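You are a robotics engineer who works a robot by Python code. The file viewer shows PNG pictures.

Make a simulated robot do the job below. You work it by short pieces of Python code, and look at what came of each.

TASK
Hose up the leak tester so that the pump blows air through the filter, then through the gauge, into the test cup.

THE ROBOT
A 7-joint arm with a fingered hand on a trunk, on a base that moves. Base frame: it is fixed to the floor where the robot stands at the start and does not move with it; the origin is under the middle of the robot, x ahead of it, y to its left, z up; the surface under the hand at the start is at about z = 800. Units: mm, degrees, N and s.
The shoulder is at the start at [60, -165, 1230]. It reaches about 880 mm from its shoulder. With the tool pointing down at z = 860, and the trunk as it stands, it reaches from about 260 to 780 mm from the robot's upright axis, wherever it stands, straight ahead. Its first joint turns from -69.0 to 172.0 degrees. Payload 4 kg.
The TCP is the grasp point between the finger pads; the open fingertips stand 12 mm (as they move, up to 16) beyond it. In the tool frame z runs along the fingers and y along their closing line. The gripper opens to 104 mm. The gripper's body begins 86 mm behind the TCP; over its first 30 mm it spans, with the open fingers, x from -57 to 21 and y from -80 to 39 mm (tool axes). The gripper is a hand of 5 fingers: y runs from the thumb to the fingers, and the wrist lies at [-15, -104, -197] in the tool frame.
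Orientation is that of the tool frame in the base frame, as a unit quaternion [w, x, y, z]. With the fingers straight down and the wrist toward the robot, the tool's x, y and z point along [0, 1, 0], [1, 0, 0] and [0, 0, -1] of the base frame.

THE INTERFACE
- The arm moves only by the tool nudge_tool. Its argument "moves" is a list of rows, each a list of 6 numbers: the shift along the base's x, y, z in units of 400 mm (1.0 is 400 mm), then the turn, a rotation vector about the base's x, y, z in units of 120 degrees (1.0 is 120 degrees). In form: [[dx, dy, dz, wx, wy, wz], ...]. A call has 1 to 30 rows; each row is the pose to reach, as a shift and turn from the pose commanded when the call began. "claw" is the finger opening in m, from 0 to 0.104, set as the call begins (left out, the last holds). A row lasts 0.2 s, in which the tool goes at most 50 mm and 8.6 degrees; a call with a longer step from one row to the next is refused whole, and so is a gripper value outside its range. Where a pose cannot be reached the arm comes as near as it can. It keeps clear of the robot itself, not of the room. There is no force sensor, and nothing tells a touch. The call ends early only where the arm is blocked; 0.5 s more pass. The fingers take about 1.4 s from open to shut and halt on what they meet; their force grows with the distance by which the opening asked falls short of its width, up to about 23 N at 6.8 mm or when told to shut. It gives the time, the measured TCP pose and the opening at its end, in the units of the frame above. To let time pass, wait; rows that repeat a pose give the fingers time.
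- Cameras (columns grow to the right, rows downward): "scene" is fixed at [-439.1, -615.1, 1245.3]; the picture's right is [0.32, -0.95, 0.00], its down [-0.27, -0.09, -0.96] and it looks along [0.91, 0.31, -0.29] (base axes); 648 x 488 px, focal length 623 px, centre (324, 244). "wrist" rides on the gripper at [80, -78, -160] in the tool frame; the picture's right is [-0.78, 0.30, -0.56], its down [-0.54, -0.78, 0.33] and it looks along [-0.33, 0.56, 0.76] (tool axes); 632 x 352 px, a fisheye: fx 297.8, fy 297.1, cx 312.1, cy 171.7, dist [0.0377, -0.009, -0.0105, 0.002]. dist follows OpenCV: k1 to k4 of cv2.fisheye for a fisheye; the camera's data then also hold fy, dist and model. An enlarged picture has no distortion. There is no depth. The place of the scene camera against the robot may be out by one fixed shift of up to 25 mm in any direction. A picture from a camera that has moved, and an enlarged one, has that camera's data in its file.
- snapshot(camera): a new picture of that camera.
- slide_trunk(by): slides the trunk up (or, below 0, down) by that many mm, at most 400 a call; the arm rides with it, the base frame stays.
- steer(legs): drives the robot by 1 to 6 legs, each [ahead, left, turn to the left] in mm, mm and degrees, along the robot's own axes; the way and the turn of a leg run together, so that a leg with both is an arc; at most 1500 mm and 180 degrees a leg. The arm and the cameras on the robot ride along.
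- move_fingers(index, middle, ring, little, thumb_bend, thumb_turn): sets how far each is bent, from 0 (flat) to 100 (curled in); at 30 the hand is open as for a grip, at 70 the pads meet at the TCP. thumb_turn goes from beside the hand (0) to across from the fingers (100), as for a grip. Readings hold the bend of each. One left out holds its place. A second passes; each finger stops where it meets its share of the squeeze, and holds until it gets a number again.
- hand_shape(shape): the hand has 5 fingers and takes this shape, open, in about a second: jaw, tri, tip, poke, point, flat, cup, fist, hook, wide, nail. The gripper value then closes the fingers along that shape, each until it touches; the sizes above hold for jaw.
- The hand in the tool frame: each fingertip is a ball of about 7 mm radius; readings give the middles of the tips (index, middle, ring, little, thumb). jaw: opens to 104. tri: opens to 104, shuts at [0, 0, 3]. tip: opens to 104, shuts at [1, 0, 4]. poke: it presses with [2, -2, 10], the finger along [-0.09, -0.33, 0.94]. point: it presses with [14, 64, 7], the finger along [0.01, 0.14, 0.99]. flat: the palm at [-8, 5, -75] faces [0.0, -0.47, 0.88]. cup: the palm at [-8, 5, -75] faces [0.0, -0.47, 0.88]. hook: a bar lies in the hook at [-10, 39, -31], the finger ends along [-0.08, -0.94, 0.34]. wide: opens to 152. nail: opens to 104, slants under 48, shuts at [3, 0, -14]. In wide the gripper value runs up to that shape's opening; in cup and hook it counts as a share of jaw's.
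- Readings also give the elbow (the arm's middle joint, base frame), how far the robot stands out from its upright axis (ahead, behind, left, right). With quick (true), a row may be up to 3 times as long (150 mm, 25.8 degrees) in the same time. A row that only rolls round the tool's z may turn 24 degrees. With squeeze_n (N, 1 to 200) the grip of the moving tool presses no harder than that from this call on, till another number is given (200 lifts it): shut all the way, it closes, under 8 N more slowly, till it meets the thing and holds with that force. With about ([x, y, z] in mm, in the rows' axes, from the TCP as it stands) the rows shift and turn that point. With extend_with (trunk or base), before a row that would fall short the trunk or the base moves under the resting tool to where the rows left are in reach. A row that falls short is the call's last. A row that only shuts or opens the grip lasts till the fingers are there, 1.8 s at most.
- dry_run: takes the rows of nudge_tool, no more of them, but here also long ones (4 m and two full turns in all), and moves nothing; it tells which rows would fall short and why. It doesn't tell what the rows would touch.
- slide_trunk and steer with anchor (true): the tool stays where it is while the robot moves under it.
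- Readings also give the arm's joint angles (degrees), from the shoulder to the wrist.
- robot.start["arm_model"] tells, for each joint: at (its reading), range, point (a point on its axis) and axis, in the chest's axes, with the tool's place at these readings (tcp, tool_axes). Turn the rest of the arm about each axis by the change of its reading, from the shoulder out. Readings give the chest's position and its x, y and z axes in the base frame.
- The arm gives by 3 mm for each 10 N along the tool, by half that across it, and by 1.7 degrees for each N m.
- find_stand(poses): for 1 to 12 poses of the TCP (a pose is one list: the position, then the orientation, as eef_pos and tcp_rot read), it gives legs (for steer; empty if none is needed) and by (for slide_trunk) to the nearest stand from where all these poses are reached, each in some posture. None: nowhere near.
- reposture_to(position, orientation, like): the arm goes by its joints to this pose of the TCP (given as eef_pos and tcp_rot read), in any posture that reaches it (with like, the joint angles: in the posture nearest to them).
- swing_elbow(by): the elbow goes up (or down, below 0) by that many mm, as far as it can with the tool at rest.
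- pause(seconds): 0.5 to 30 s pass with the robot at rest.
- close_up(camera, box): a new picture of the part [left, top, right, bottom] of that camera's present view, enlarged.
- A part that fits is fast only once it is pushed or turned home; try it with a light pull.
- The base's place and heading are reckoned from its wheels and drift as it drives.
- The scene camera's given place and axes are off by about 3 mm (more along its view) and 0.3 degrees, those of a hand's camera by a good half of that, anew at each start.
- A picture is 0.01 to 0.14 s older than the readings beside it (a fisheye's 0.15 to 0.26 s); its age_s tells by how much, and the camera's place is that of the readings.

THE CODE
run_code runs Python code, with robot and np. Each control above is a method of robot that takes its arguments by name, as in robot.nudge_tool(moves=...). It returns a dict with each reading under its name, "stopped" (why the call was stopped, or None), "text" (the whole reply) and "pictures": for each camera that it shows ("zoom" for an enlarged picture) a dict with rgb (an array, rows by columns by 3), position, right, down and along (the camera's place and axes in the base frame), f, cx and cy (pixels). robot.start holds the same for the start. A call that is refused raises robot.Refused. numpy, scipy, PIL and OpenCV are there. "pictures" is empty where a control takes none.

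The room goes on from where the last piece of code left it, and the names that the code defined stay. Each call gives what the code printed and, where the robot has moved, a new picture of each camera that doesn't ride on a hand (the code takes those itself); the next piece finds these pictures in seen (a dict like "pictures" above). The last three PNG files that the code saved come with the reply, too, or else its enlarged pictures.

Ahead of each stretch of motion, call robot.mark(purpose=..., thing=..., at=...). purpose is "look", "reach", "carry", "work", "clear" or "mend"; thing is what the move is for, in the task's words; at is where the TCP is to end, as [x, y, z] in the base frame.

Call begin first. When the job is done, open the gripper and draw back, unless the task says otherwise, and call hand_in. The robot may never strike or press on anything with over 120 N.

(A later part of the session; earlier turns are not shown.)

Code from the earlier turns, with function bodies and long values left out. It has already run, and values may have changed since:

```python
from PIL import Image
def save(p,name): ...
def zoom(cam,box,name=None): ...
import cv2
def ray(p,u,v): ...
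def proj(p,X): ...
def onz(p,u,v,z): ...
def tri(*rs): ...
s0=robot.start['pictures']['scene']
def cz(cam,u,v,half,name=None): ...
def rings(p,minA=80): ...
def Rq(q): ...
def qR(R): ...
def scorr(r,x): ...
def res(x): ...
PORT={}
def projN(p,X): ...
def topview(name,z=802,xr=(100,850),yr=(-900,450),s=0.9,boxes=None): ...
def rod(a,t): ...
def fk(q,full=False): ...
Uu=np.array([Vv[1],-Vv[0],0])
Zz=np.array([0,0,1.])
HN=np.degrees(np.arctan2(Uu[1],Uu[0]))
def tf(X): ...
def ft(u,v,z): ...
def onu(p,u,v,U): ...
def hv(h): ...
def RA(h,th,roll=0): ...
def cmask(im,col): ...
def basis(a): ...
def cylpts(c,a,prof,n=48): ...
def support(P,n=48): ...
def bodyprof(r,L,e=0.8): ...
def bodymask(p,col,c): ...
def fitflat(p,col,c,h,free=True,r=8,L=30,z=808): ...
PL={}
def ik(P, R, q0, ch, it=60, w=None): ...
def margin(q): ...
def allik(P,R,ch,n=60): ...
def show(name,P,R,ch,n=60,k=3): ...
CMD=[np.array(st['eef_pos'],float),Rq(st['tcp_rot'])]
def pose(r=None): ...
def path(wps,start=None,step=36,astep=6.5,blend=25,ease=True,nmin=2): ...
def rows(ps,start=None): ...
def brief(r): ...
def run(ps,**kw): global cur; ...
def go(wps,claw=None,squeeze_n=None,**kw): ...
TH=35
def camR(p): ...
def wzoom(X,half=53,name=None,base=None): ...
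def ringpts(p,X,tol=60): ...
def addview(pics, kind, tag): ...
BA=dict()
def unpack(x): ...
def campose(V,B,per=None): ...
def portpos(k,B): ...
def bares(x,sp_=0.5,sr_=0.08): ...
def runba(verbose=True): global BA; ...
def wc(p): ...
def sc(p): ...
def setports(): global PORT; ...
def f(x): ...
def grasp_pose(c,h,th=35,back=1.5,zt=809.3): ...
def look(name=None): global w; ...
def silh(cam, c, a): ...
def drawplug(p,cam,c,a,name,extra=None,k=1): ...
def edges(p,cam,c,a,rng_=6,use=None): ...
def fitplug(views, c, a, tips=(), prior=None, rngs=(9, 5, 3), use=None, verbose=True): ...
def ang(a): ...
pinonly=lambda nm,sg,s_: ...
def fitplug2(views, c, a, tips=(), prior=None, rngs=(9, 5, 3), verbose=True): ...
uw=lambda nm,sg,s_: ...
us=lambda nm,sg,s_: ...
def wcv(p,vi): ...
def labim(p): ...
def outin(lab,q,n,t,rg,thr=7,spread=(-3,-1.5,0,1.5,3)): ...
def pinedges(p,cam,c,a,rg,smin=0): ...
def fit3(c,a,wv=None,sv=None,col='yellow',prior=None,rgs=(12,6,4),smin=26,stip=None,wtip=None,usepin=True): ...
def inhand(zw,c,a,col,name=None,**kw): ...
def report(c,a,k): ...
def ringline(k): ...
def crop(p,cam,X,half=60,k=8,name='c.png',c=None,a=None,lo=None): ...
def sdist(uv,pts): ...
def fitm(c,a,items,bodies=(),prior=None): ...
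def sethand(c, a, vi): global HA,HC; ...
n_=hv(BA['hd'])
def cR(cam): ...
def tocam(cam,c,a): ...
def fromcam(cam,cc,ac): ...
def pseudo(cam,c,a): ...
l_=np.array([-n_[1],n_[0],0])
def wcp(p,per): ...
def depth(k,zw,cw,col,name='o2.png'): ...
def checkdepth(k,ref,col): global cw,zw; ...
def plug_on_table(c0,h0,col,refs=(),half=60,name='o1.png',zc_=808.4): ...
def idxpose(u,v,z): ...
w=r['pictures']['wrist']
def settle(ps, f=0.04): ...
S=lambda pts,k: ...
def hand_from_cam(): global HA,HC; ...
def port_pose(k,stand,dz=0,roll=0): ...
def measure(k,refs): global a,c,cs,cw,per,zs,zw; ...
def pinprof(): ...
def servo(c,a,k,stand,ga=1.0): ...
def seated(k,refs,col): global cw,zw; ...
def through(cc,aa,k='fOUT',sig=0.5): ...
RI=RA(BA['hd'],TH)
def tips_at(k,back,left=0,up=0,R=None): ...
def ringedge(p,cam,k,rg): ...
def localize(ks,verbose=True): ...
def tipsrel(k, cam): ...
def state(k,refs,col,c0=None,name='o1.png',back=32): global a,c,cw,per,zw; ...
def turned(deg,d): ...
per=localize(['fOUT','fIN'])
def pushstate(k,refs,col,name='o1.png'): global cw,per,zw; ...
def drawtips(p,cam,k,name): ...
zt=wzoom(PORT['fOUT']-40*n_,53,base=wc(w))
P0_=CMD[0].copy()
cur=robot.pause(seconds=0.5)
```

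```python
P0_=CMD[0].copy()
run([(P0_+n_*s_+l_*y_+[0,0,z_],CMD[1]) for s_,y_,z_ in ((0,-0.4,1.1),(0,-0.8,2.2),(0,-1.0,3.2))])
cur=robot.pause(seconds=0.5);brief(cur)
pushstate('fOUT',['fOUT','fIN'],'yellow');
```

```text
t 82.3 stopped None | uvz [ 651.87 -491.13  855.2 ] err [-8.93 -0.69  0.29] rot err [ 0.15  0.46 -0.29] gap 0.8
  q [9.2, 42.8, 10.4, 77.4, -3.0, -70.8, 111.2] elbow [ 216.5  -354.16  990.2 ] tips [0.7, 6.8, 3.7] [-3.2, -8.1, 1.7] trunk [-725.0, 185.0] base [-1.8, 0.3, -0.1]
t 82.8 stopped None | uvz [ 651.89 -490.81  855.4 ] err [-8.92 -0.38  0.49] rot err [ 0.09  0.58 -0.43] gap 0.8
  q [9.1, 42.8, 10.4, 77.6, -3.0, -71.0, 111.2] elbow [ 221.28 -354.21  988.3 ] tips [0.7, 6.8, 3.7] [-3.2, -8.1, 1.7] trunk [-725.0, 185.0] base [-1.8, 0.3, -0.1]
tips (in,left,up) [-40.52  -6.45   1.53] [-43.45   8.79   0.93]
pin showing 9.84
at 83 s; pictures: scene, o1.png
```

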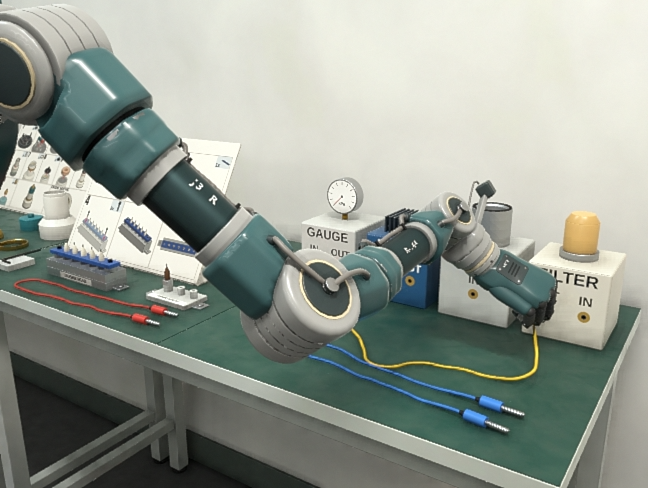

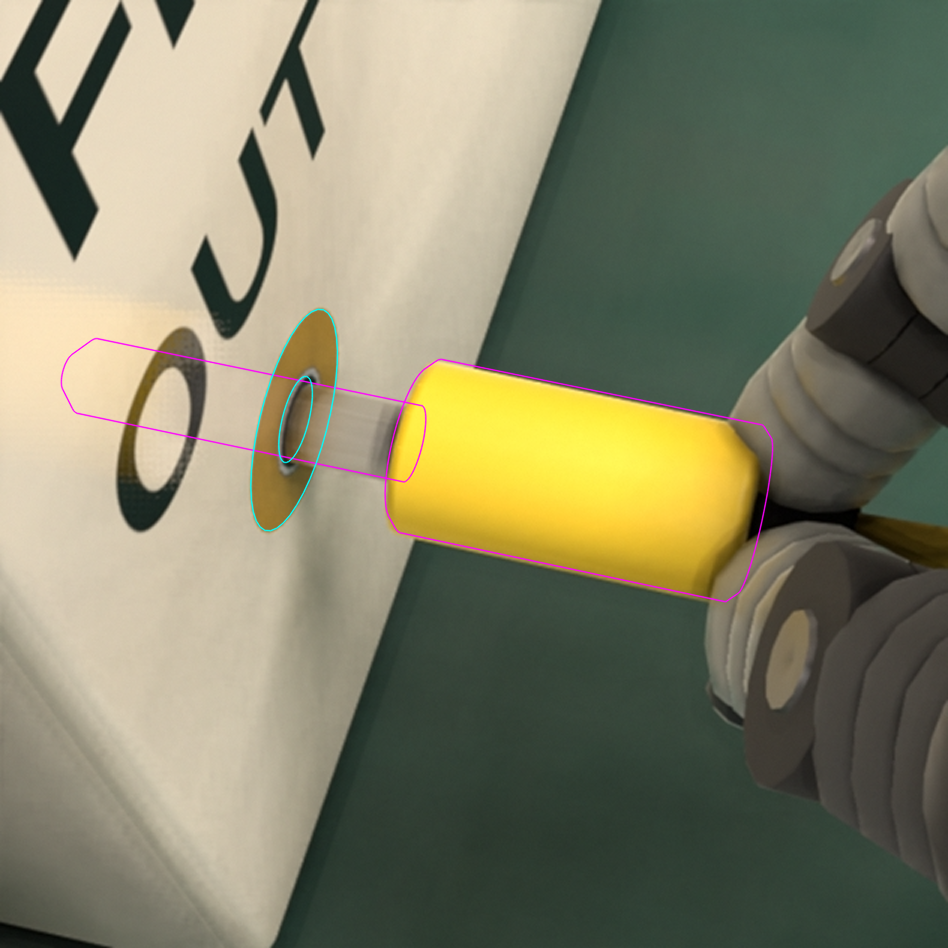

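```python
PF=CMD[0]-1.2*l_-[0,0,3.2]
def showing(k,refs,col):
    import io,contextlib
    with contextlib.redirect_stdout(io.StringIO()): g=pushstate(k,refs,col)
    return g
for y_,z_ in ((-0.8,3.0),(-2.2,1.0),(-1.2,-1.8)):
    Pn=PF+l_*y_+[0,0,z_]
    run([((CMD[0]+Pn)/2,CMD[1]),(Pn,CMD[1]),(Pn,CMD[1])])
    g=showing('fOUT',['fOUT','fIN'],'yellow');print((y_,z_),'showing',g)
    if g<8.3: break
```

```text
t 83.8 stopped None | uvz [ 652.09 -491.59  855.  ] err [-8.7   0.85  0.29] rot err [ 0.17  0.57 -0.29] gap 1.3
  q [9.2, 42.9, 10.5, 77.2, -2.7, -70.6, 110.9] elbow [ 220.19 -353.99  989.9 ] tips [2.2, 7.0, 4.6] [-3.0, -8.6, 2.9] trunk [-725.0, 185.0] base [-1.8, 0.4, -0.1]
(-0.8, 3.0) showing 9.272475495262679
t 84.6 stopped None | uvz [ 652.71 -493.08  854.8 ] err [-8.09  0.76  2.09] rot err [ 0.19  0.45 -0.04] gap 1.9
  q [9.4, 42.9, 10.5, 76.6, -2.8, -70.0, 110.9] elbow [ 217.53 -354.51  990.3 ] tips [2.1, 5.7, 4.1] [-2.5, -9.5, 2.7] trunk [-725.0, 185.0] base [-1.8, 0.4, -0.1]
(-2.2, 1.0) showing 8.995924419904052
t 85.2 stopped None | uvz [ 652.86 -493.24  852.9 ] err [-7.94 -0.41  2.99] rot err [-0.04  0.24 -0.22] gap 2.1
  q [9.4, 42.7, 10.4, 76.5, -3.2, -69.8, 111.1] elbow [ 219.26 -353.62  989.8 ] tips [2.1, 5.7, 4.1] [-2.0, -9.5, 1.9] trunk [-725.0, 185.0] base [-1.9, 0.3, -0.1]
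(-1.2, -1.8) showing 8.964094081274006
at 85 s; pictures: scene, o1.png
```

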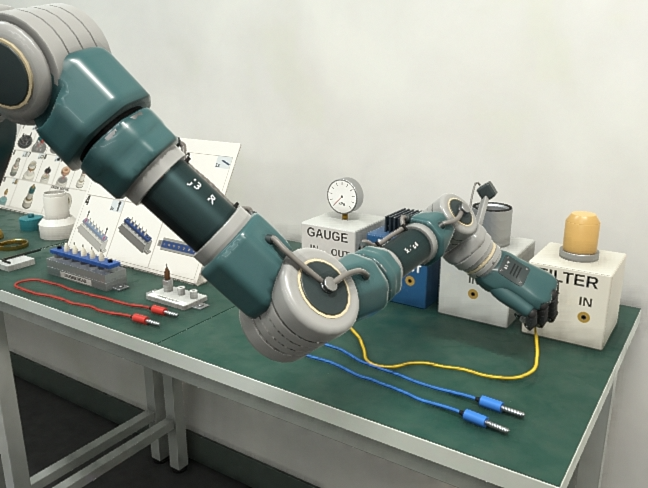

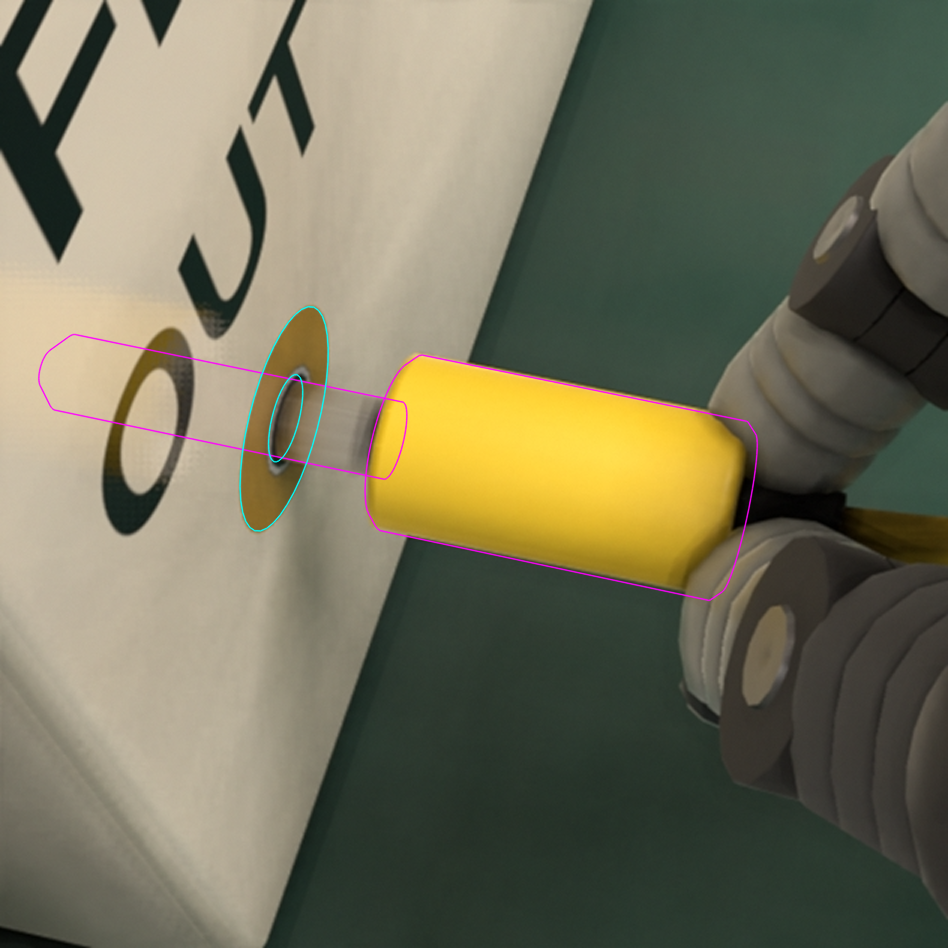

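```python
P0_=CMD[0].copy();Pn=PF-0.6*l_+[0,0,5.6]+1.0*n_
run([(P0_+(Pn-P0_)*t,CMD[1]) for t in(0.3,0.55,0.75,0.9,1,1)])
cur=robot.pause(seconds=0.5);brief(cur)
pushstate('fOUT',['fOUT','fIN'],'yellow');
```

```text
t 86.7 stopped None | uvz [ 655.89 -492.21  854.7 ] err [-5.91  0.03 -2.61] rot err [ 0.1   0.58 -0.08] gap 1.6
  q [9.5, 43.5, 9.6, 76.7, -2.3, -70.4, 111.6] elbow [ 220.84 -353.71  991.3 ] tips [2.1, 5.7, 4.1] [-2.0, -9.5, 1.9] trunk [-725.0, 185.0] base [-1.8, 0.3, -0.1]
t 87.2 stopped None | uvz [ 655.92 -492.31  854.8 ] err [-5.88 -0.07 -2.51] rot err [ 0.22  0.45 -0.14] gap 1.6
  q [9.5, 43.5, 9.6, 76.7, -2.3, -70.4, 111.5] elbow [ 220.84 -353.71  991.3 ] tips [2.1, 5.7, 4.1] [-2.0, -9.5, 1.9] trunk [-725.0, 185.0] base [-1.8, 0.3, -0.1]
tips (in,left,up) [-35.23  -6.98   1.94] [-38.47   8.57   1.43]
pin showing 6.28
at 87 s; pictures: scene, o1.png
```

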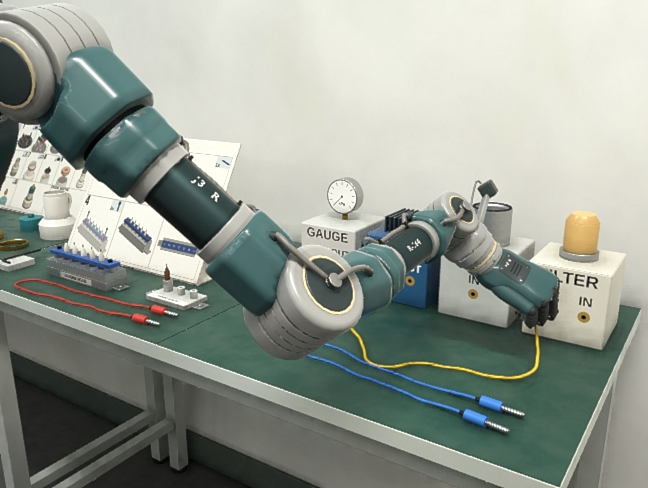

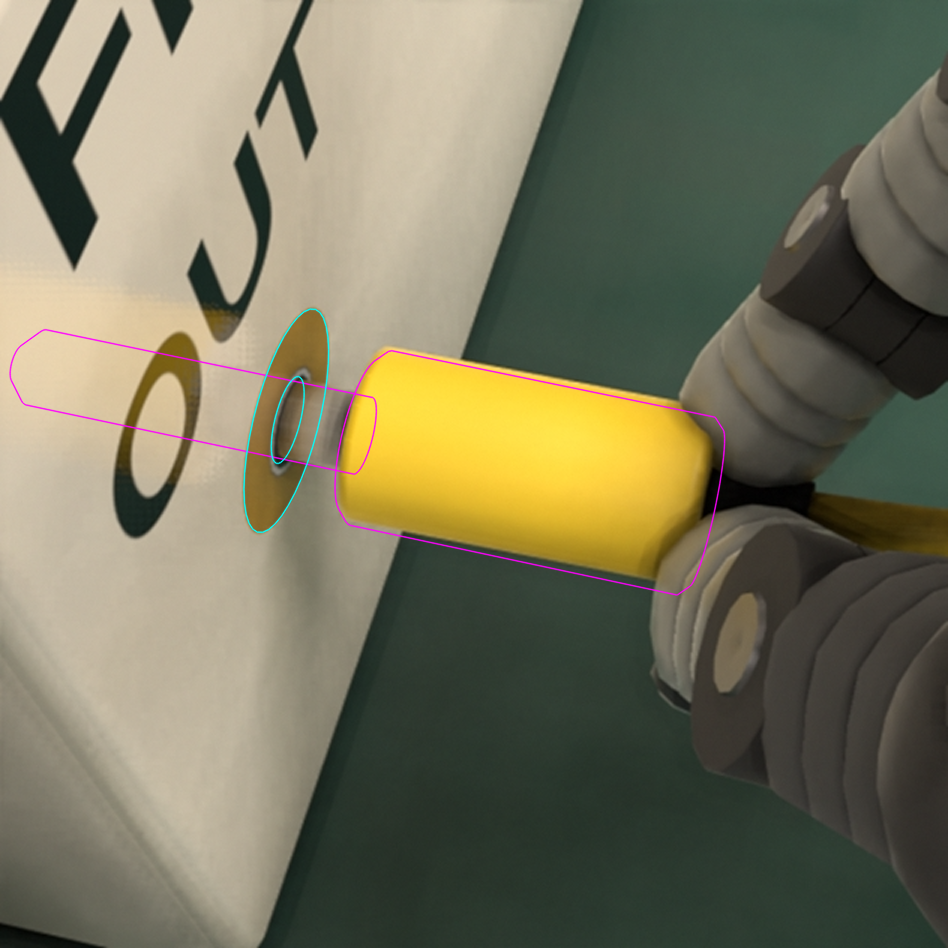

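```python
P0_=CMD[0].copy()
run([(P0_+n_*s_+[0,0,z_],CMD[1]) for s_,z_ in ((1.5,-0.6),(3.5,-1.1),(5.5,-1.3),(7.5,-1.3),(8.5,-1.3))])
cur=robot.pause(seconds=0.5);brief(cur)
pushstate('fOUT',['fOUT','fIN'],'yellow');
```

```text
t 88.5 stopped None | uvz [ 661.36 -492.49  854.1 ] err [-8.94 -0.25 -1.91] rot err [ 0.17  0.57 -0.29] gap 1.6
  q [11.6, 43.2, 8.7, 74.8, -2.8, -70.0, 111.2] elbow [ 230.1  -352.34  994.3 ] tips [2.1, 5.7, 4.1] [-2.5, -10.3, 2.9] trunk [-725.0, 185.0] base [-1.9, 0.3, -0.1]
t 89.0 stopped None | uvz [ 661.36 -492.49  854.1 ] err [-8.94 -0.25 -1.91] rot err [ 0.17  0.57 -0.29] gap 1.6
  q [11.6, 43.2, 8.7, 74.8, -2.8, -70.0, 111.2] elbow [ 229.32 -353.27  992.6 ] tips [2.1, 5.7, 4.1] [-2.5, -10.3, 2.9] trunk [-725.0, 185.0] base [-1.9, 0.3, -0.1]
tips (in,left,up) [-28.63  -7.1    2.53] [-31.6    9.24   0.9 ]
pin showing -0.86
at 89 s; pictures: scene, o1.png
```

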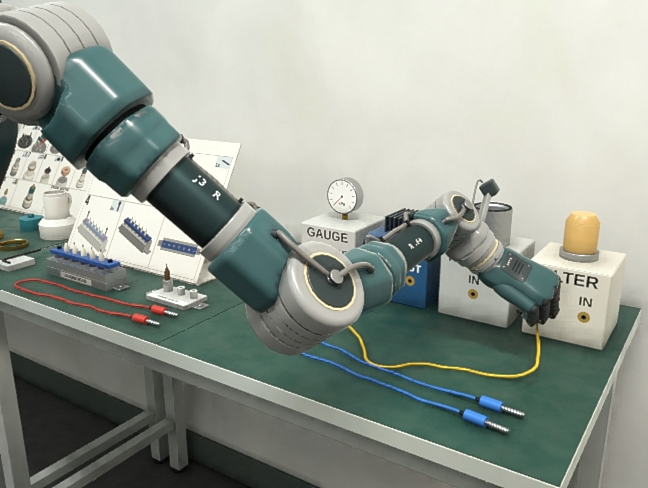

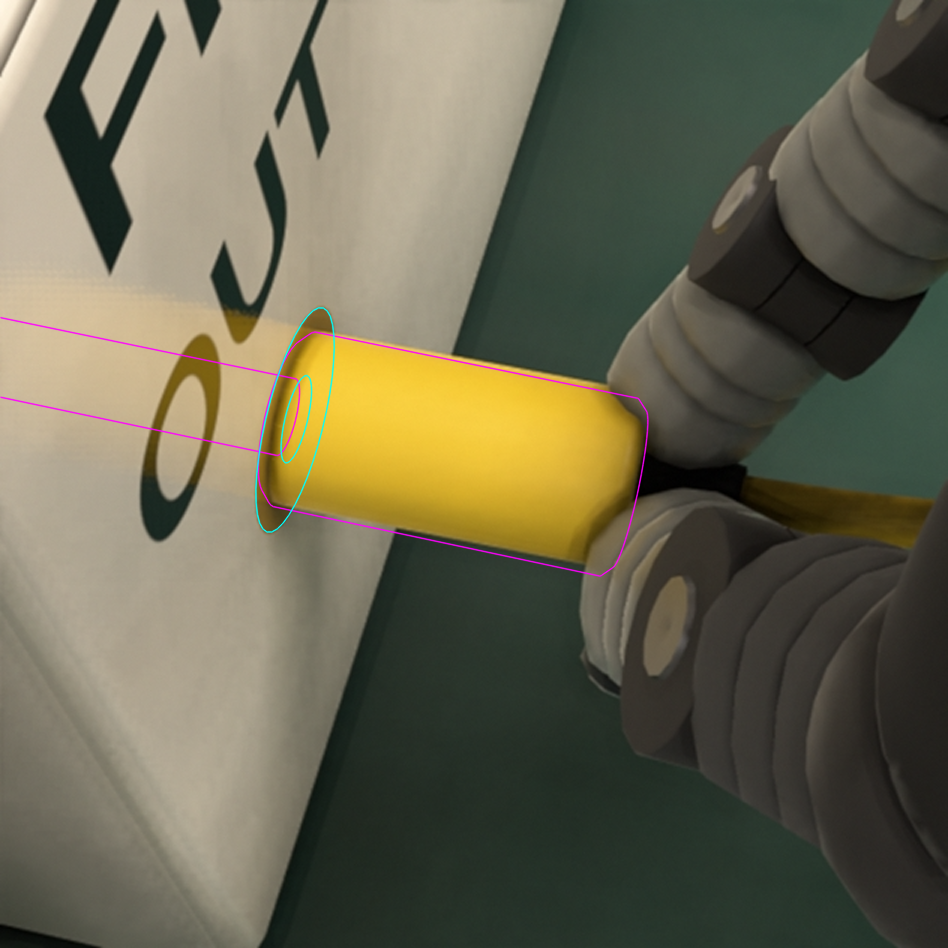

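```python
z=cz('scene',490,412,54);zc=sc(z);BL={}
for k in('bA','bB'):
    x,e=fitflat(zc,'blue',PL[k][0]+[3,0,0],PL[k][1],free=False,r=7,L=28.2,z=808.4);BL[k]=(np.array([x[0],x[1],808.4]),x[2]);print(k,tf(BL[k][0]),x[2]-HN,e)
drawplug(z,zc,BL['bA'][0],hv(BL['bA'][1]),'o1.png',k=1.3)
cA,hA=BL['bA'];Pg,Rg=grasp_pose(cA,hA,back=3.5,zt=808.6)
P0_,R0_=CMD[0].copy(),CMD[1]
ps1=[(P0_-5*n_,R0_),(P0_-10*n_+[0,0,1],R0_)];ps1+=path([(P0_-40*n_+[0,0,45],R0_)],start=ps1[-1],step=24)
ps2=path([(ft(500,-500,905),RA(HN-50,TH)),(Pg+[0,0,45],Rg)],start=ps1[-1],step=36,astep=7.5)
ps3=path([(Pg,Rg),(Pg+[0,0,70],Rg),(ft(560,-330,880),RA(HN-30,TH)),(ft(634,-256,856),RI),(ft(690,-256,856),RI)],start=ps2[-1],step=70,astep=16,ease=False)
allp=ps1[::2]+ps2[::2]+[ps2[-1]]+ps3;print(len(ps1),len(ps2),len(allp))
print(robot.dry_run(moves=rows(allp))['text'])
```

```text
bA [ 401.26 -491.14  808.4 ] -96.12797582209211 0.9321891368683829
bB [ 444.2  -496.47  808.4 ] -93.11319681199495 0.8075982869386417
6 15 21
every row is in reach
fingertips at the last pose, as now bent (base frame): [[600.0, -433.0, 853.0], [562.0, -414.0, 895.0], [545.0, -406.0, 892.0], [533.0, -402.0, 891.0], [599.0, -417.0, 851.0]]
at 89 s; pictures: scene, o1.png
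```

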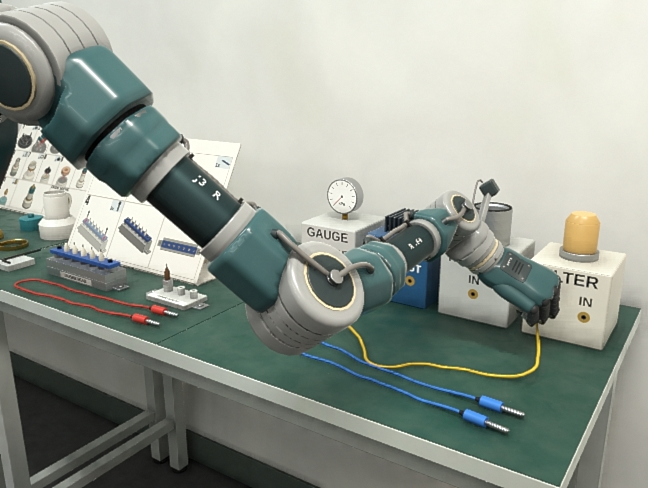

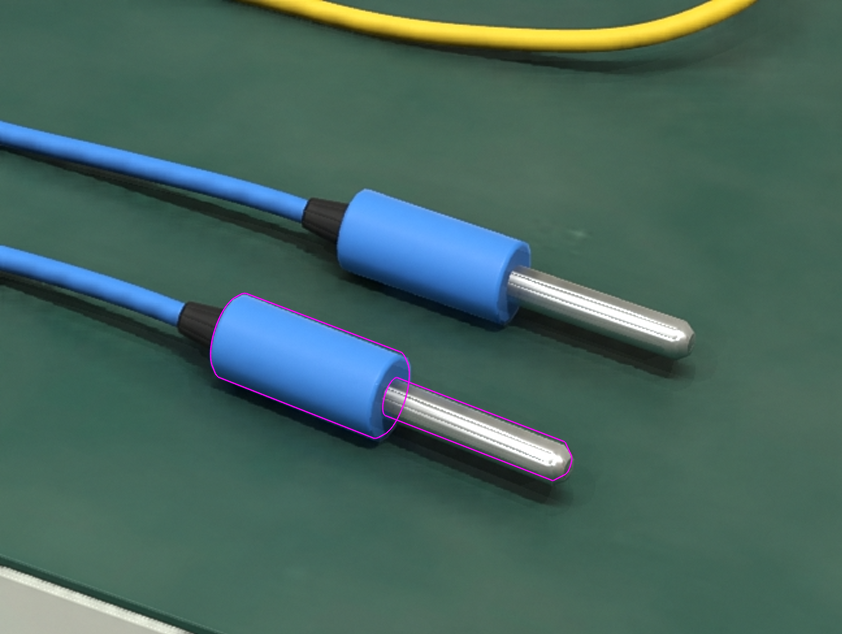

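```python
def chest(r=None):
    r=r or cur;return np.array(r['chest position']),np.array(r['chest axes']).T
def follow(ps,q=None,ch=None,every=3):
    q=np.array(q if q is not None else cur['joint angles'],float);ch=ch or chest()
    for i,(P,R) in enumerate(ps):
        q,e=ik(P,R,q,ch)
        pts=fk(q,True)[2];el=ch[0]+ch[1]@pts[3];wr=ch[0]+ch[1]@pts[5]
        if i%every==0 or i==len(ps)-1: print(i,np.round(q),'e',round(e,3),'elbow',np.round(tf(el)),'wrist',np.round(tf(wr)))
    return q
q=follow(ps1+ps2+ps3[:1])
for nm,(P,R) in (('pick',(Pg,Rg)),('mid',ps2[7])):
    s=allik(P,R,chest(),80);E=np.array([tf(chest()[0]+chest()[1]@fk(q,True)[2][3]) for q in s]);print(nm,'lowest elbow',E[np.argmin(E[:,2])],s[np.argmin(E[:,2])])
```

```text
0 [ 13.  43.   8.  73.  -3. -68. 111.] e 0.0 elbow [ 230. -351.  995.] wrist [ 550. -377. 1009.]
3 [  8.  45.  12.  81.  -1. -73. 110.] e 0.0 elbow [ 211. -364.  997.] wrist [ 530. -377. 1032.]
6 [  4.  46.  15.  87.   0. -78. 111.] e 0.0 elbow [ 197. -373.  999.] wrist [ 513. -374. 1054.]
9 [  3.  42.  16.  92.  -9. -95. 122.] e 0.0 elbow [ 191. -357.  981.] wrist [ 503. -347. 1056.]
12 [   4.   38.   18.   94.  -17. -112.  132.] e 0.0 elbow [ 192. -340.  968.] wrist [ 500. -336. 1057.]
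15 [  14.   21.   32.   90.  -44. -115.  130.] e 0.0 elbow [ 224. -247.  931.] wrist [ 512. -339. 1039.]
18 [  24.   12.   46.   83.  -62. -115.  136.] e 0.0 elbow [ 261. -189.  935.] wrist [ 519. -361. 1016.]
21 [  26.   10.   52.   78.  -65. -113.  143.] e 0.0 elbow [ 270. -176.  939.] wrist [ 519. -372.  986.]
pick lowest elbow [ 252.12 -197.01  931.84] [ 21.88  13.12  46.71  75.05 123.39 115.   -31.12]
mid lowest elbow [ 230.6  -222.34  927.04] [  16.61   16.91   36.02   93.46  -47.09 -103.28  115.19]
at 89 s; pictures: none, as the robot has not moved
```

```python
robot.mark(purpose='clear',thing='yellow plug in filter OUT',at=[float(x) for x in ps1[-1][0]])
run(ps1,claw=0.028,squeeze_n=200)
robot.mark(purpose='reach',thing='blue hose, first plug',at=[float(x) for x in Pg])
run(ps2)
cur=robot.pause(seconds=0.5);brief(cur)
look('w.png')
z=cz('scene',544,312,54,'o2.png')
cA2,hA2,per=plug_on_table(cA,hA,'blue',name='o1.png')
```

```text
t 90.4 stopped None | uvz [ 626.21 -491.67  901.8 ] err [-4.09  0.54  0.79] rot err [ 0.05  0.11 -0.18] gap 28.8
  q [2.5, 46.1, 15.8, 88.8, 1.5, -77.7, 109.9] elbow [ 196.63 -376.76  999.7 ] tips [0.5, 20.5, 3.9] [-0.4, -22.4, 3.3] trunk [-725.0, 185.0] base [-1.8, 0.3, -0.1]
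t 93.8 stopped None | uvz [ 398.46 -484.77  856.1 ] err [-2.89  0.9  -0.29] rot err [0.34 0.39 0.24] gap 28.7
  q [25.6, 10.2, 50.7, 83.6, -66.7, -116.0, 138.1] elbow [ 270.76 -174.17  937.5 ] tips [0.5, 20.5, 3.9] [-0.4, -22.4, 3.3] trunk [-725.0, 185.0] base [-1.8, 0.3, -0.1]
t 94.3 stopped None | uvz [ 398.92 -484.95  857.  ] err [-2.42  0.72  0.61] rot err [0.34 0.39 0.24] gap 28.7
  q [25.5, 10.2, 50.7, 83.5, -66.5, -115.9, 138.2] elbow [ 271.64 -177.04  935.8 ] tips [0.5, 20.5, 3.9] [-0.4, -22.4, 3.3] trunk [-725.0, 185.0] base [-1.8, 0.3, -0.1]
plug [ 298.55 -594.13  808.4 ] uv [ 443.73 -495.21  808.4 ] heading -109.79052311621693 table -94.60882601122158 res 2.3212004417143817
at 94 s; pictures: scene, w.png, o2.png, o1.png
```

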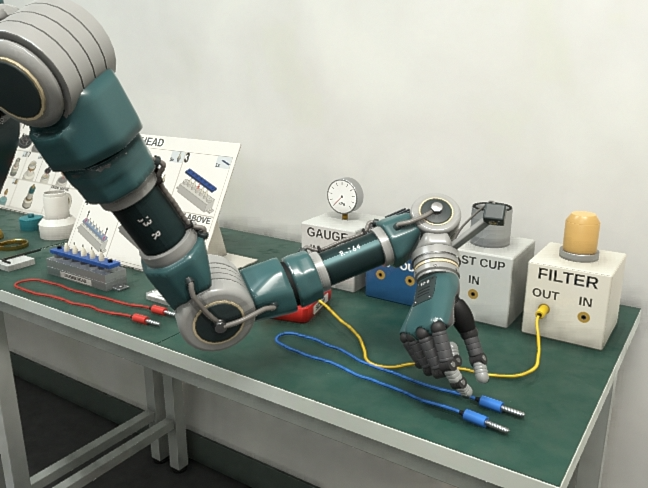

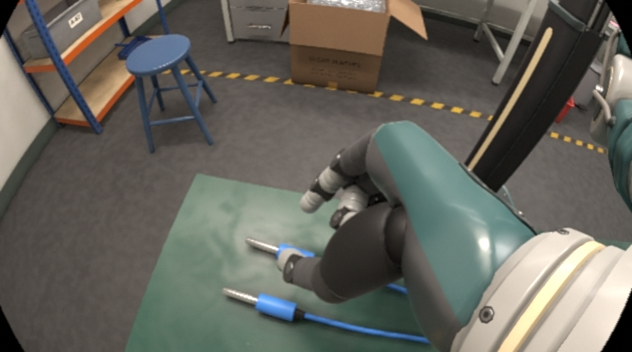

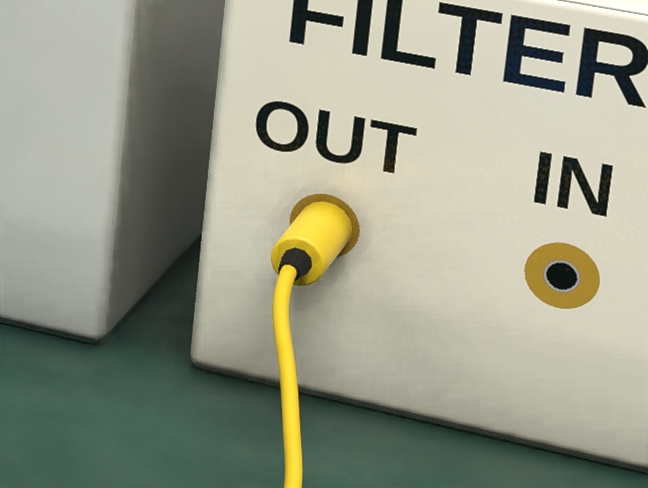

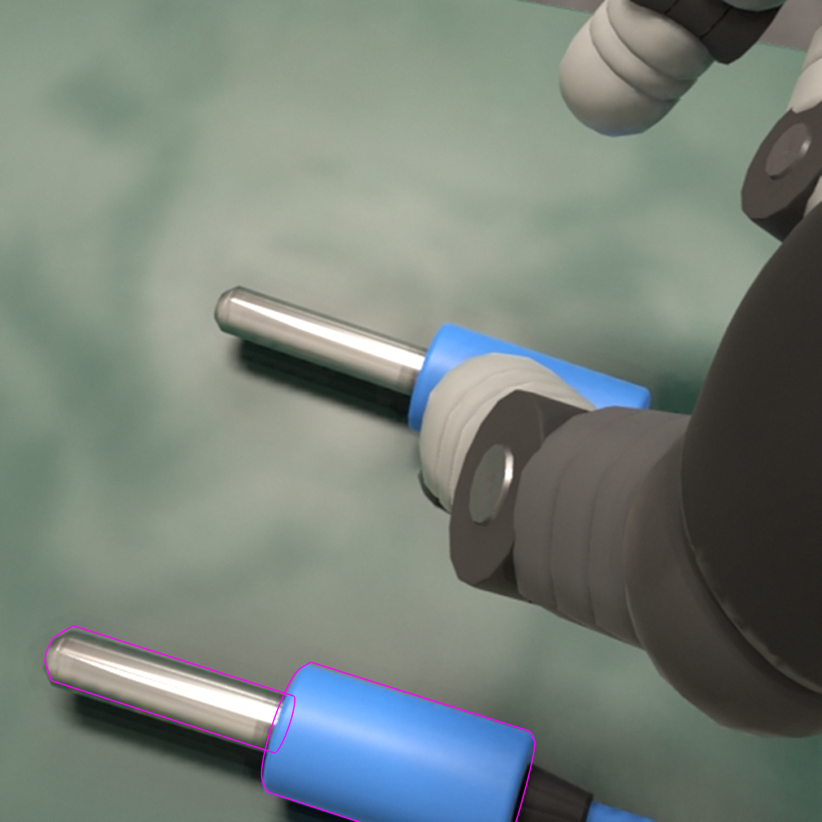

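```python
cA=BL['bA'][0]+ft(-0.4,0.8,0);hA=HN-96
Pg,Rg=grasp_pose(cA,hA,back=4.0,zt=808.3);Pg=Pg-ft(-2.4,0.6,0.6)
run(path([(Pg+[0,0,25],Rg),(Pg,Rg)],step=20))
cur=robot.pause(seconds=0.5);brief(cur)
look();P,R=pose()
def rel_tips(cB,hB):
    P,R=pose();aB=hv(hB);rB_=np.array([aB[1],-aB[0],0])
    for i in(0,4):
        I=P+R.apply(cur['fingertips'][i]);print('tip rel plug along,right,up',np.round([(I-cB)@aB,(I-cB)@rB_,I[2]-cB[2]],1))
cA2,hA2,per=plug_on_table(cA,hA,'blue',name='o1.png');rel_tips(cA2,hA2)
u,v=proj(sc(s0),cA);zs=cz('scene',u,v-8,54,'o2.png')
```

```text
t 95.4 stopped None | uvz [ 401.42 -483.45  812.4 ] err [-1.97  1.52  1.91] rot err [0.13 0.25 0.07] gap 28.9
  q [29.1, 6.5, 58.4, 77.1, -71.2, -106.4, 143.0] elbow [ 282.26 -151.26  939.5 ] tips [0.5, 20.5, 3.9] [1.2, -21.4, 2.7] trunk [-725.0, 185.0] base [-1.8, 0.3, -0.1]
t 95.9 stopped None | uvz [ 401.58 -483.3   812.7 ] err [-1.8   1.67  2.21] rot err [ 0.03  0.14 -0.05] gap 26.8
  q [29.1, 6.5, 58.4, 77.1, -71.1, -106.4, 142.9] elbow [ 286.14 -151.04  942.2 ] tips [0.5, 20.5, 3.9] [1.2, -21.4, 2.7] trunk [-725.0, 185.0] base [-1.8, 0.3, -0.1]
plug [ 258.81 -578.18  808.4 ] uv [ 401.19 -490.23  808.4 ] heading -111.7248324978934 table -96.54313539289805 res 2.058354536171663
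tip rel plug along,right,up [-4.1 20.9  1.4]
tip rel plug along,right,up [ -4.6 -21.    2.7]
at 96 s; pictures: scene, o1.png, o2.png
```

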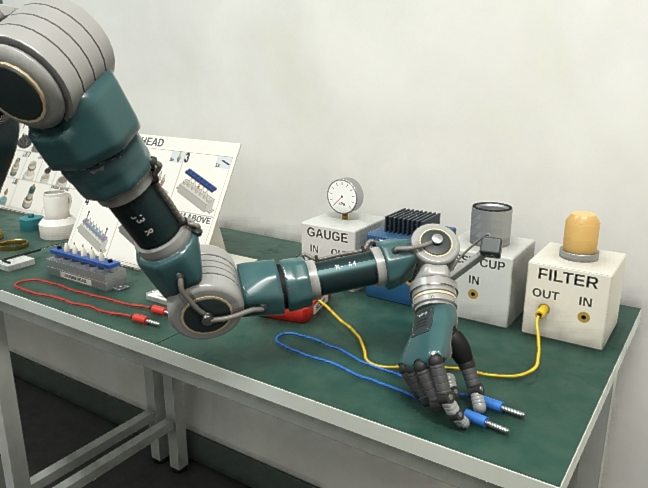

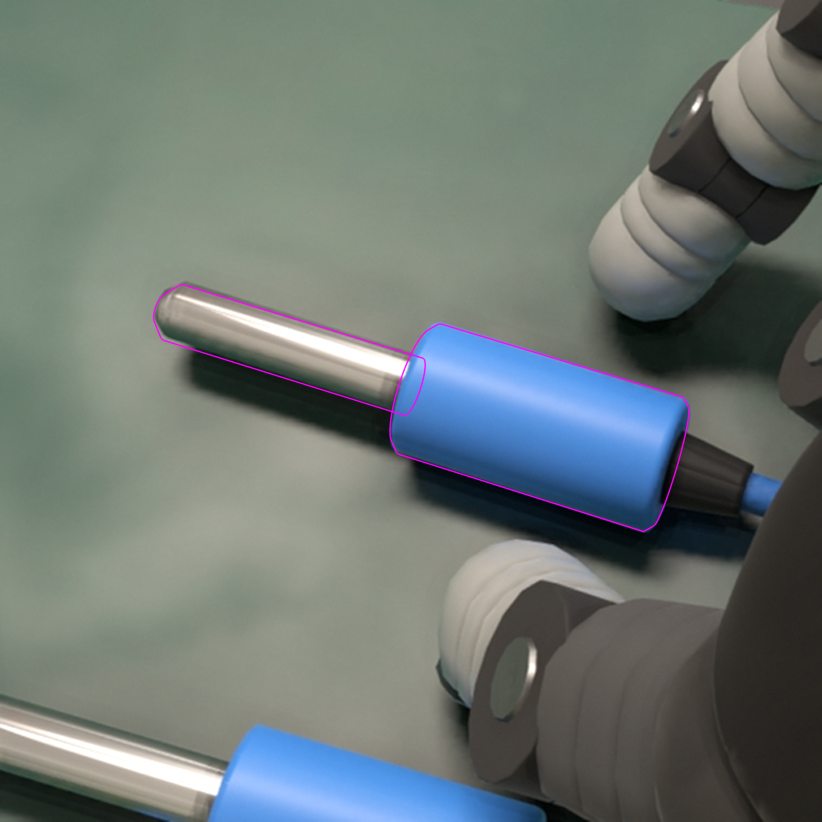

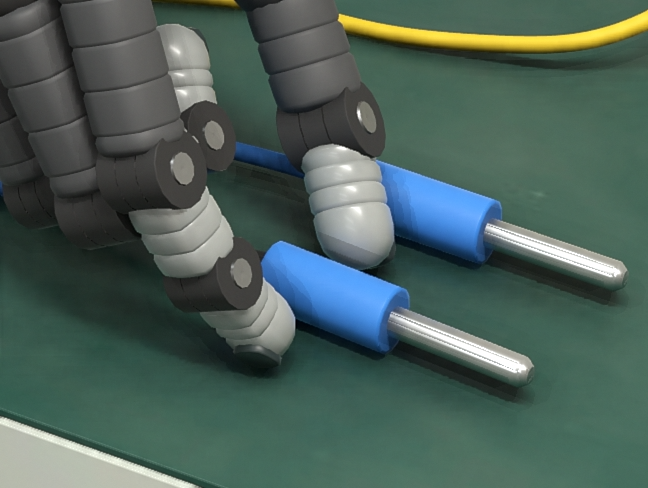

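```python
run([(CMD[0].copy(),CMD[1])]*5,claw=0.0)
look();P,R=pose();cw=wc(w);CC,CA=tocam(cw,cA2,hv(hA2))
print(cur['finger_gap'],cur['fingertips'][0],cur['fingertips'][4])
ok=np.linalg.norm(np.array(cur['fingertips'][0])-cur['fingertips'][4])
print('tips apart',ok)
zw=wzoom(cA2+15*hv(hA2),56,'o1.png',base=cw)
```

```text
t 97.4 stopped None | uvz [ 401.74 -483.88  812.2 ] err [-1.65  1.09  1.71] rot err [ 0.03  0.14 -0.05] gap 7.8
  q [29.1, 6.4, 58.4, 77.2, -71.1, -106.3, 143.0] elbow [ 276.59 -151.35  940.9 ] tips [0.8, 8.9, 4.2] [2.3, -12.2, 3.1] trunk [-725.0, 185.0] base [-1.8, 0.3, -0.1]
7.8 [0.8, 8.9, 4.2] [2.3, -12.2, 3.1]
tips apart 21.181831837685806
at 97 s; pictures: scene, o1.png
```

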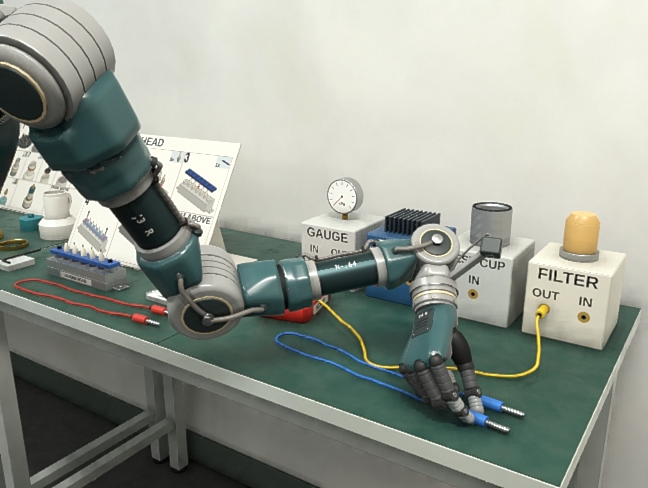

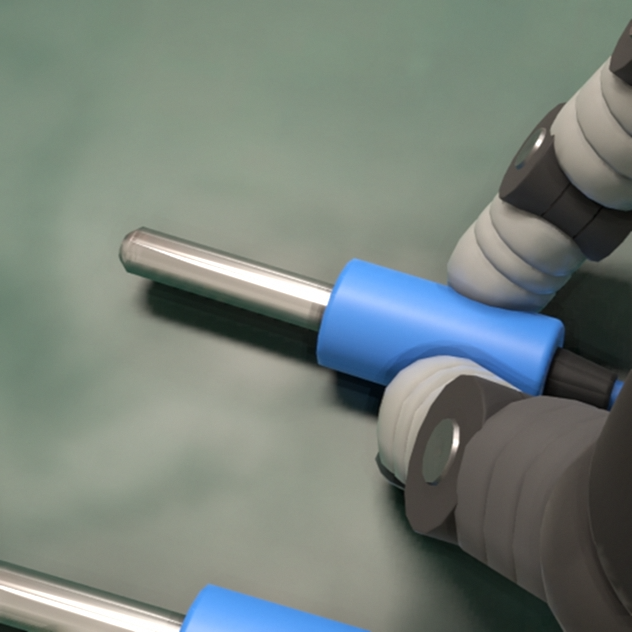

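```python
cw=wc(zw);t=onz(cw,120,250,808.4);b=onz(cw,440,341,808.4);a0=(t-b)/np.linalg.norm(t-b)
c,a=fitm(t-43.2*a0,a0,[(cw,'pin',[(119,250),(145,227),(300,276),(135,273),(290,320)],1.5)],[(zw,cw,'blue')],prior=lambda c,a:[(c[2]-808.4)/0.5,a[2]/0.01]);print(tf(c),ang(a)-[HN,0])
CC,CA=tocam(cw,c,a);hand_from_cam()
robot.mark(purpose='carry',thing='blue hose, first plug to pump OUT',at=[float(x) for x in PORT['pOUT']-20*Uu])
ps=path([(CMD[0]+[0,0,45]+4*Uu,CMD[1]),(ft(470,-440,890),RA(HN-70,TH)),(ft(565,-335,876),RA(HN-28,TH))],step=28,astep=6.5)
run(ps);cur=robot.pause(seconds=0.5);brief(cur)
look('w.png');per=localize(['cIN','fIN'])
c,a=fromcam(wcp(w,per),CC,CA);zw=wzoom(c+15*a,56,base=wc(w));cw=wcp(zw,per)
u,v=proj(sc(s0),c+10*a);zs=cz('scene',u,v,54);cs=sc(zs)
drawplug(zw,cw,c,a,'o1.png',k=1.5);drawplug(zs,cs,c,a,'o2.png',k=2)
```

```text
res [ 0.2 -0.4 -1.6 -1.  -1.7]
   res 0.48
   res [-0.1  0.4]
[ 402.21 -490.42  808.37] [-96.36   0.25]
in hand [ 2.73 -0.79  5.39] [0.82 0.01 0.57]
t 100.9 stopped None | uvz [ 561.79 -334.45  875.4 ] err [-3.21  0.55 -0.6 ] rot err [0.02 0.34 0.2 ] gap 7.8
  q [14.6, 2.3, 22.4, 102.0, -50.1, -94.6, 107.8] elbow [ 207.55 -137.86  906.3 ] tips [2.2, 9.9, 4.4] [2.3, -12.2, 3.1] trunk [-725.0, 185.0] base [-1.8, 0.3, -0.1]
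t 101.4 stopped None | uvz [ 561.7  -334.89  875.2 ] err [-3.3   0.11 -0.8 ] rot err [0.16 0.29 0.13] gap 7.8
  q [14.6, 2.3, 22.5, 101.9, -50.1, -94.5, 107.9] elbow [ 208.54 -136.55  904.8 ] tips [2.2, 9.9, 4.4] [2.3, -12.2, 3.1] trunk [-725.0, 185.0] base [-1.8, 0.3, -0.1]
rings [('cIN', 48, 0.39), ('fIN', 48, 0.43)] per [-0.54 -1.66  1.15 -0.11  0.06 -0.04]
at 101 s; pictures: scene, w.png, o1.png, o2.png
```

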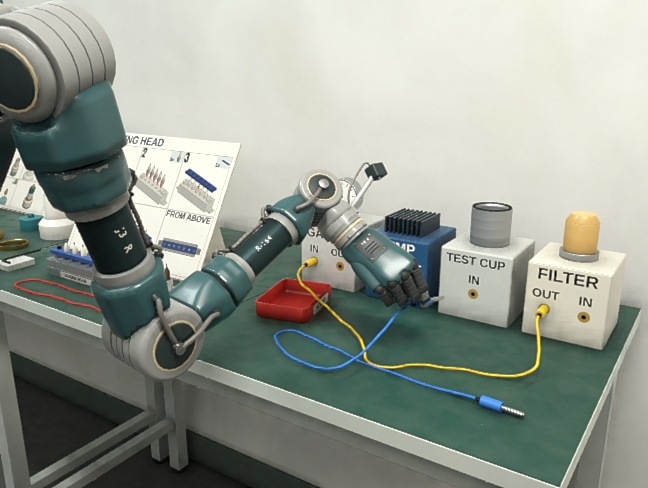

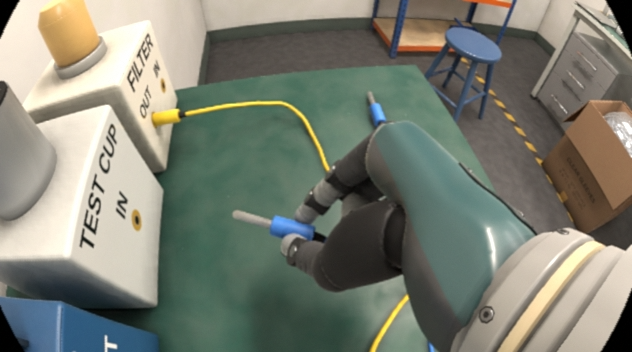

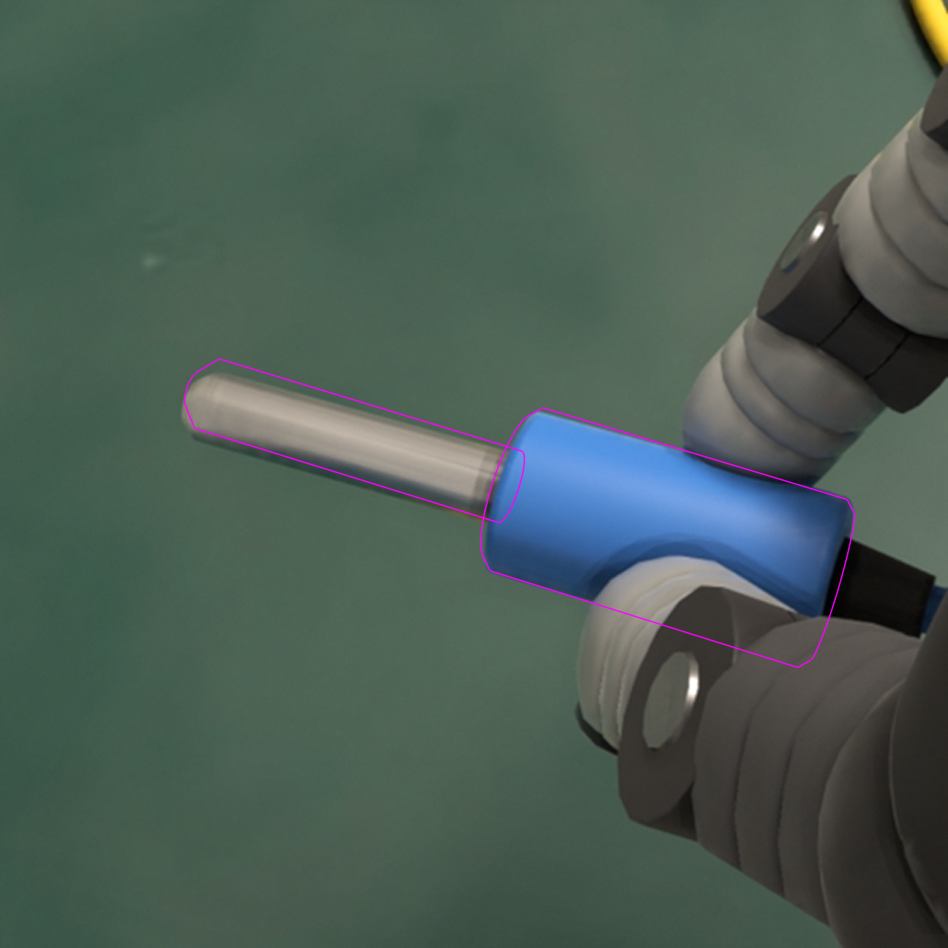

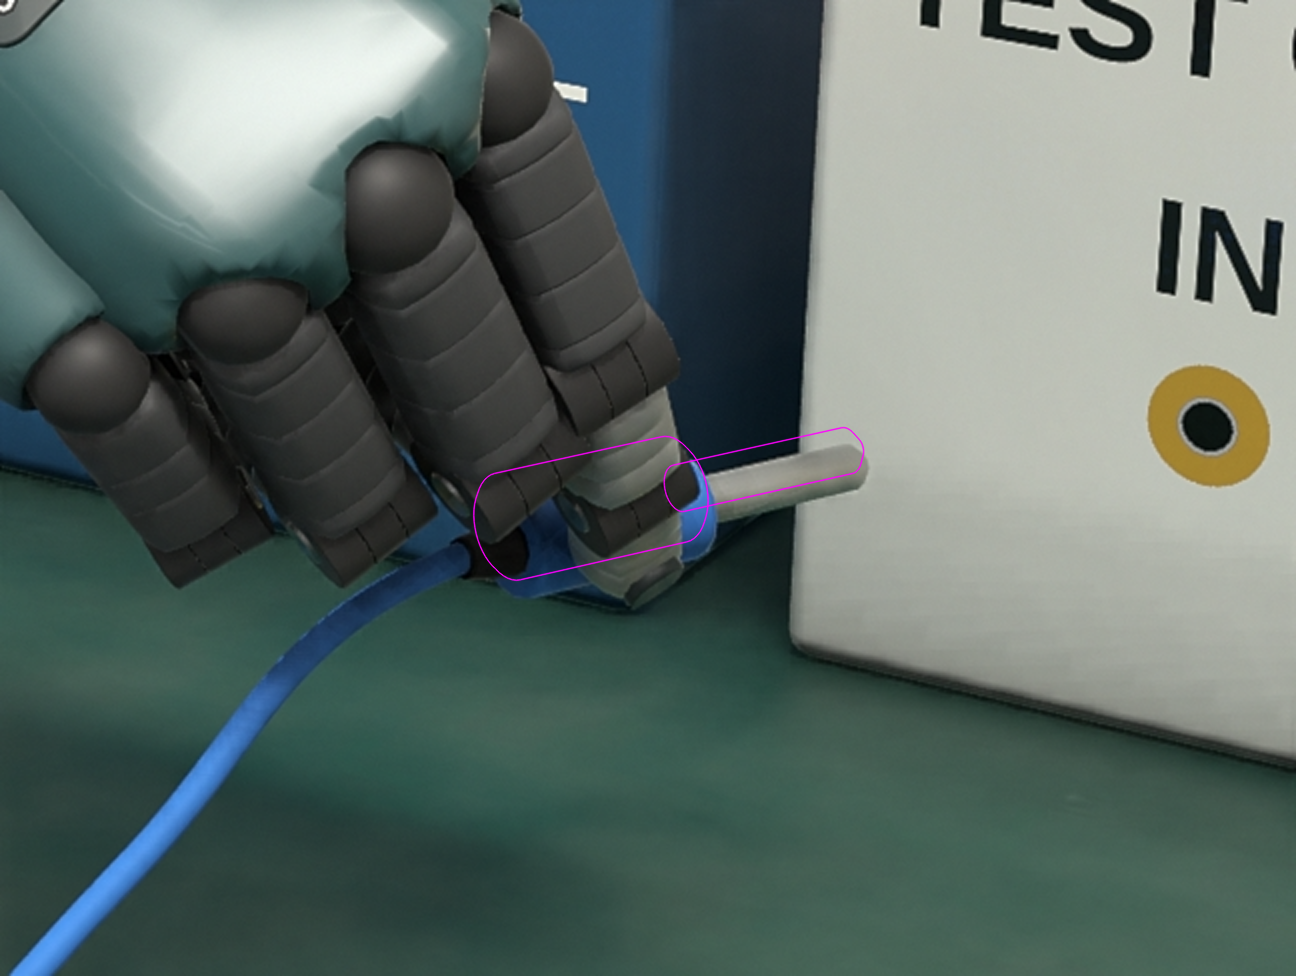

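```python
its=(cs,'pin',S([(868,467),(845,444),(730,472),(850,490),(730,517)],2),0.5)
itsb=(cs,'body',S([(716,520),(700,559),(530,597),(570,588),(500,585)],2),0.6)
crop(zw,cw,c+a*38,55,8,'o1.png',c,a);crop(zs,cs,c+a*22,60,8,'o2.png',c,a);
```

```text
crop origin 110 215 k 8
crop origin 303 178 k 8
at 101 s; pictures: o1.png, o2.png
```

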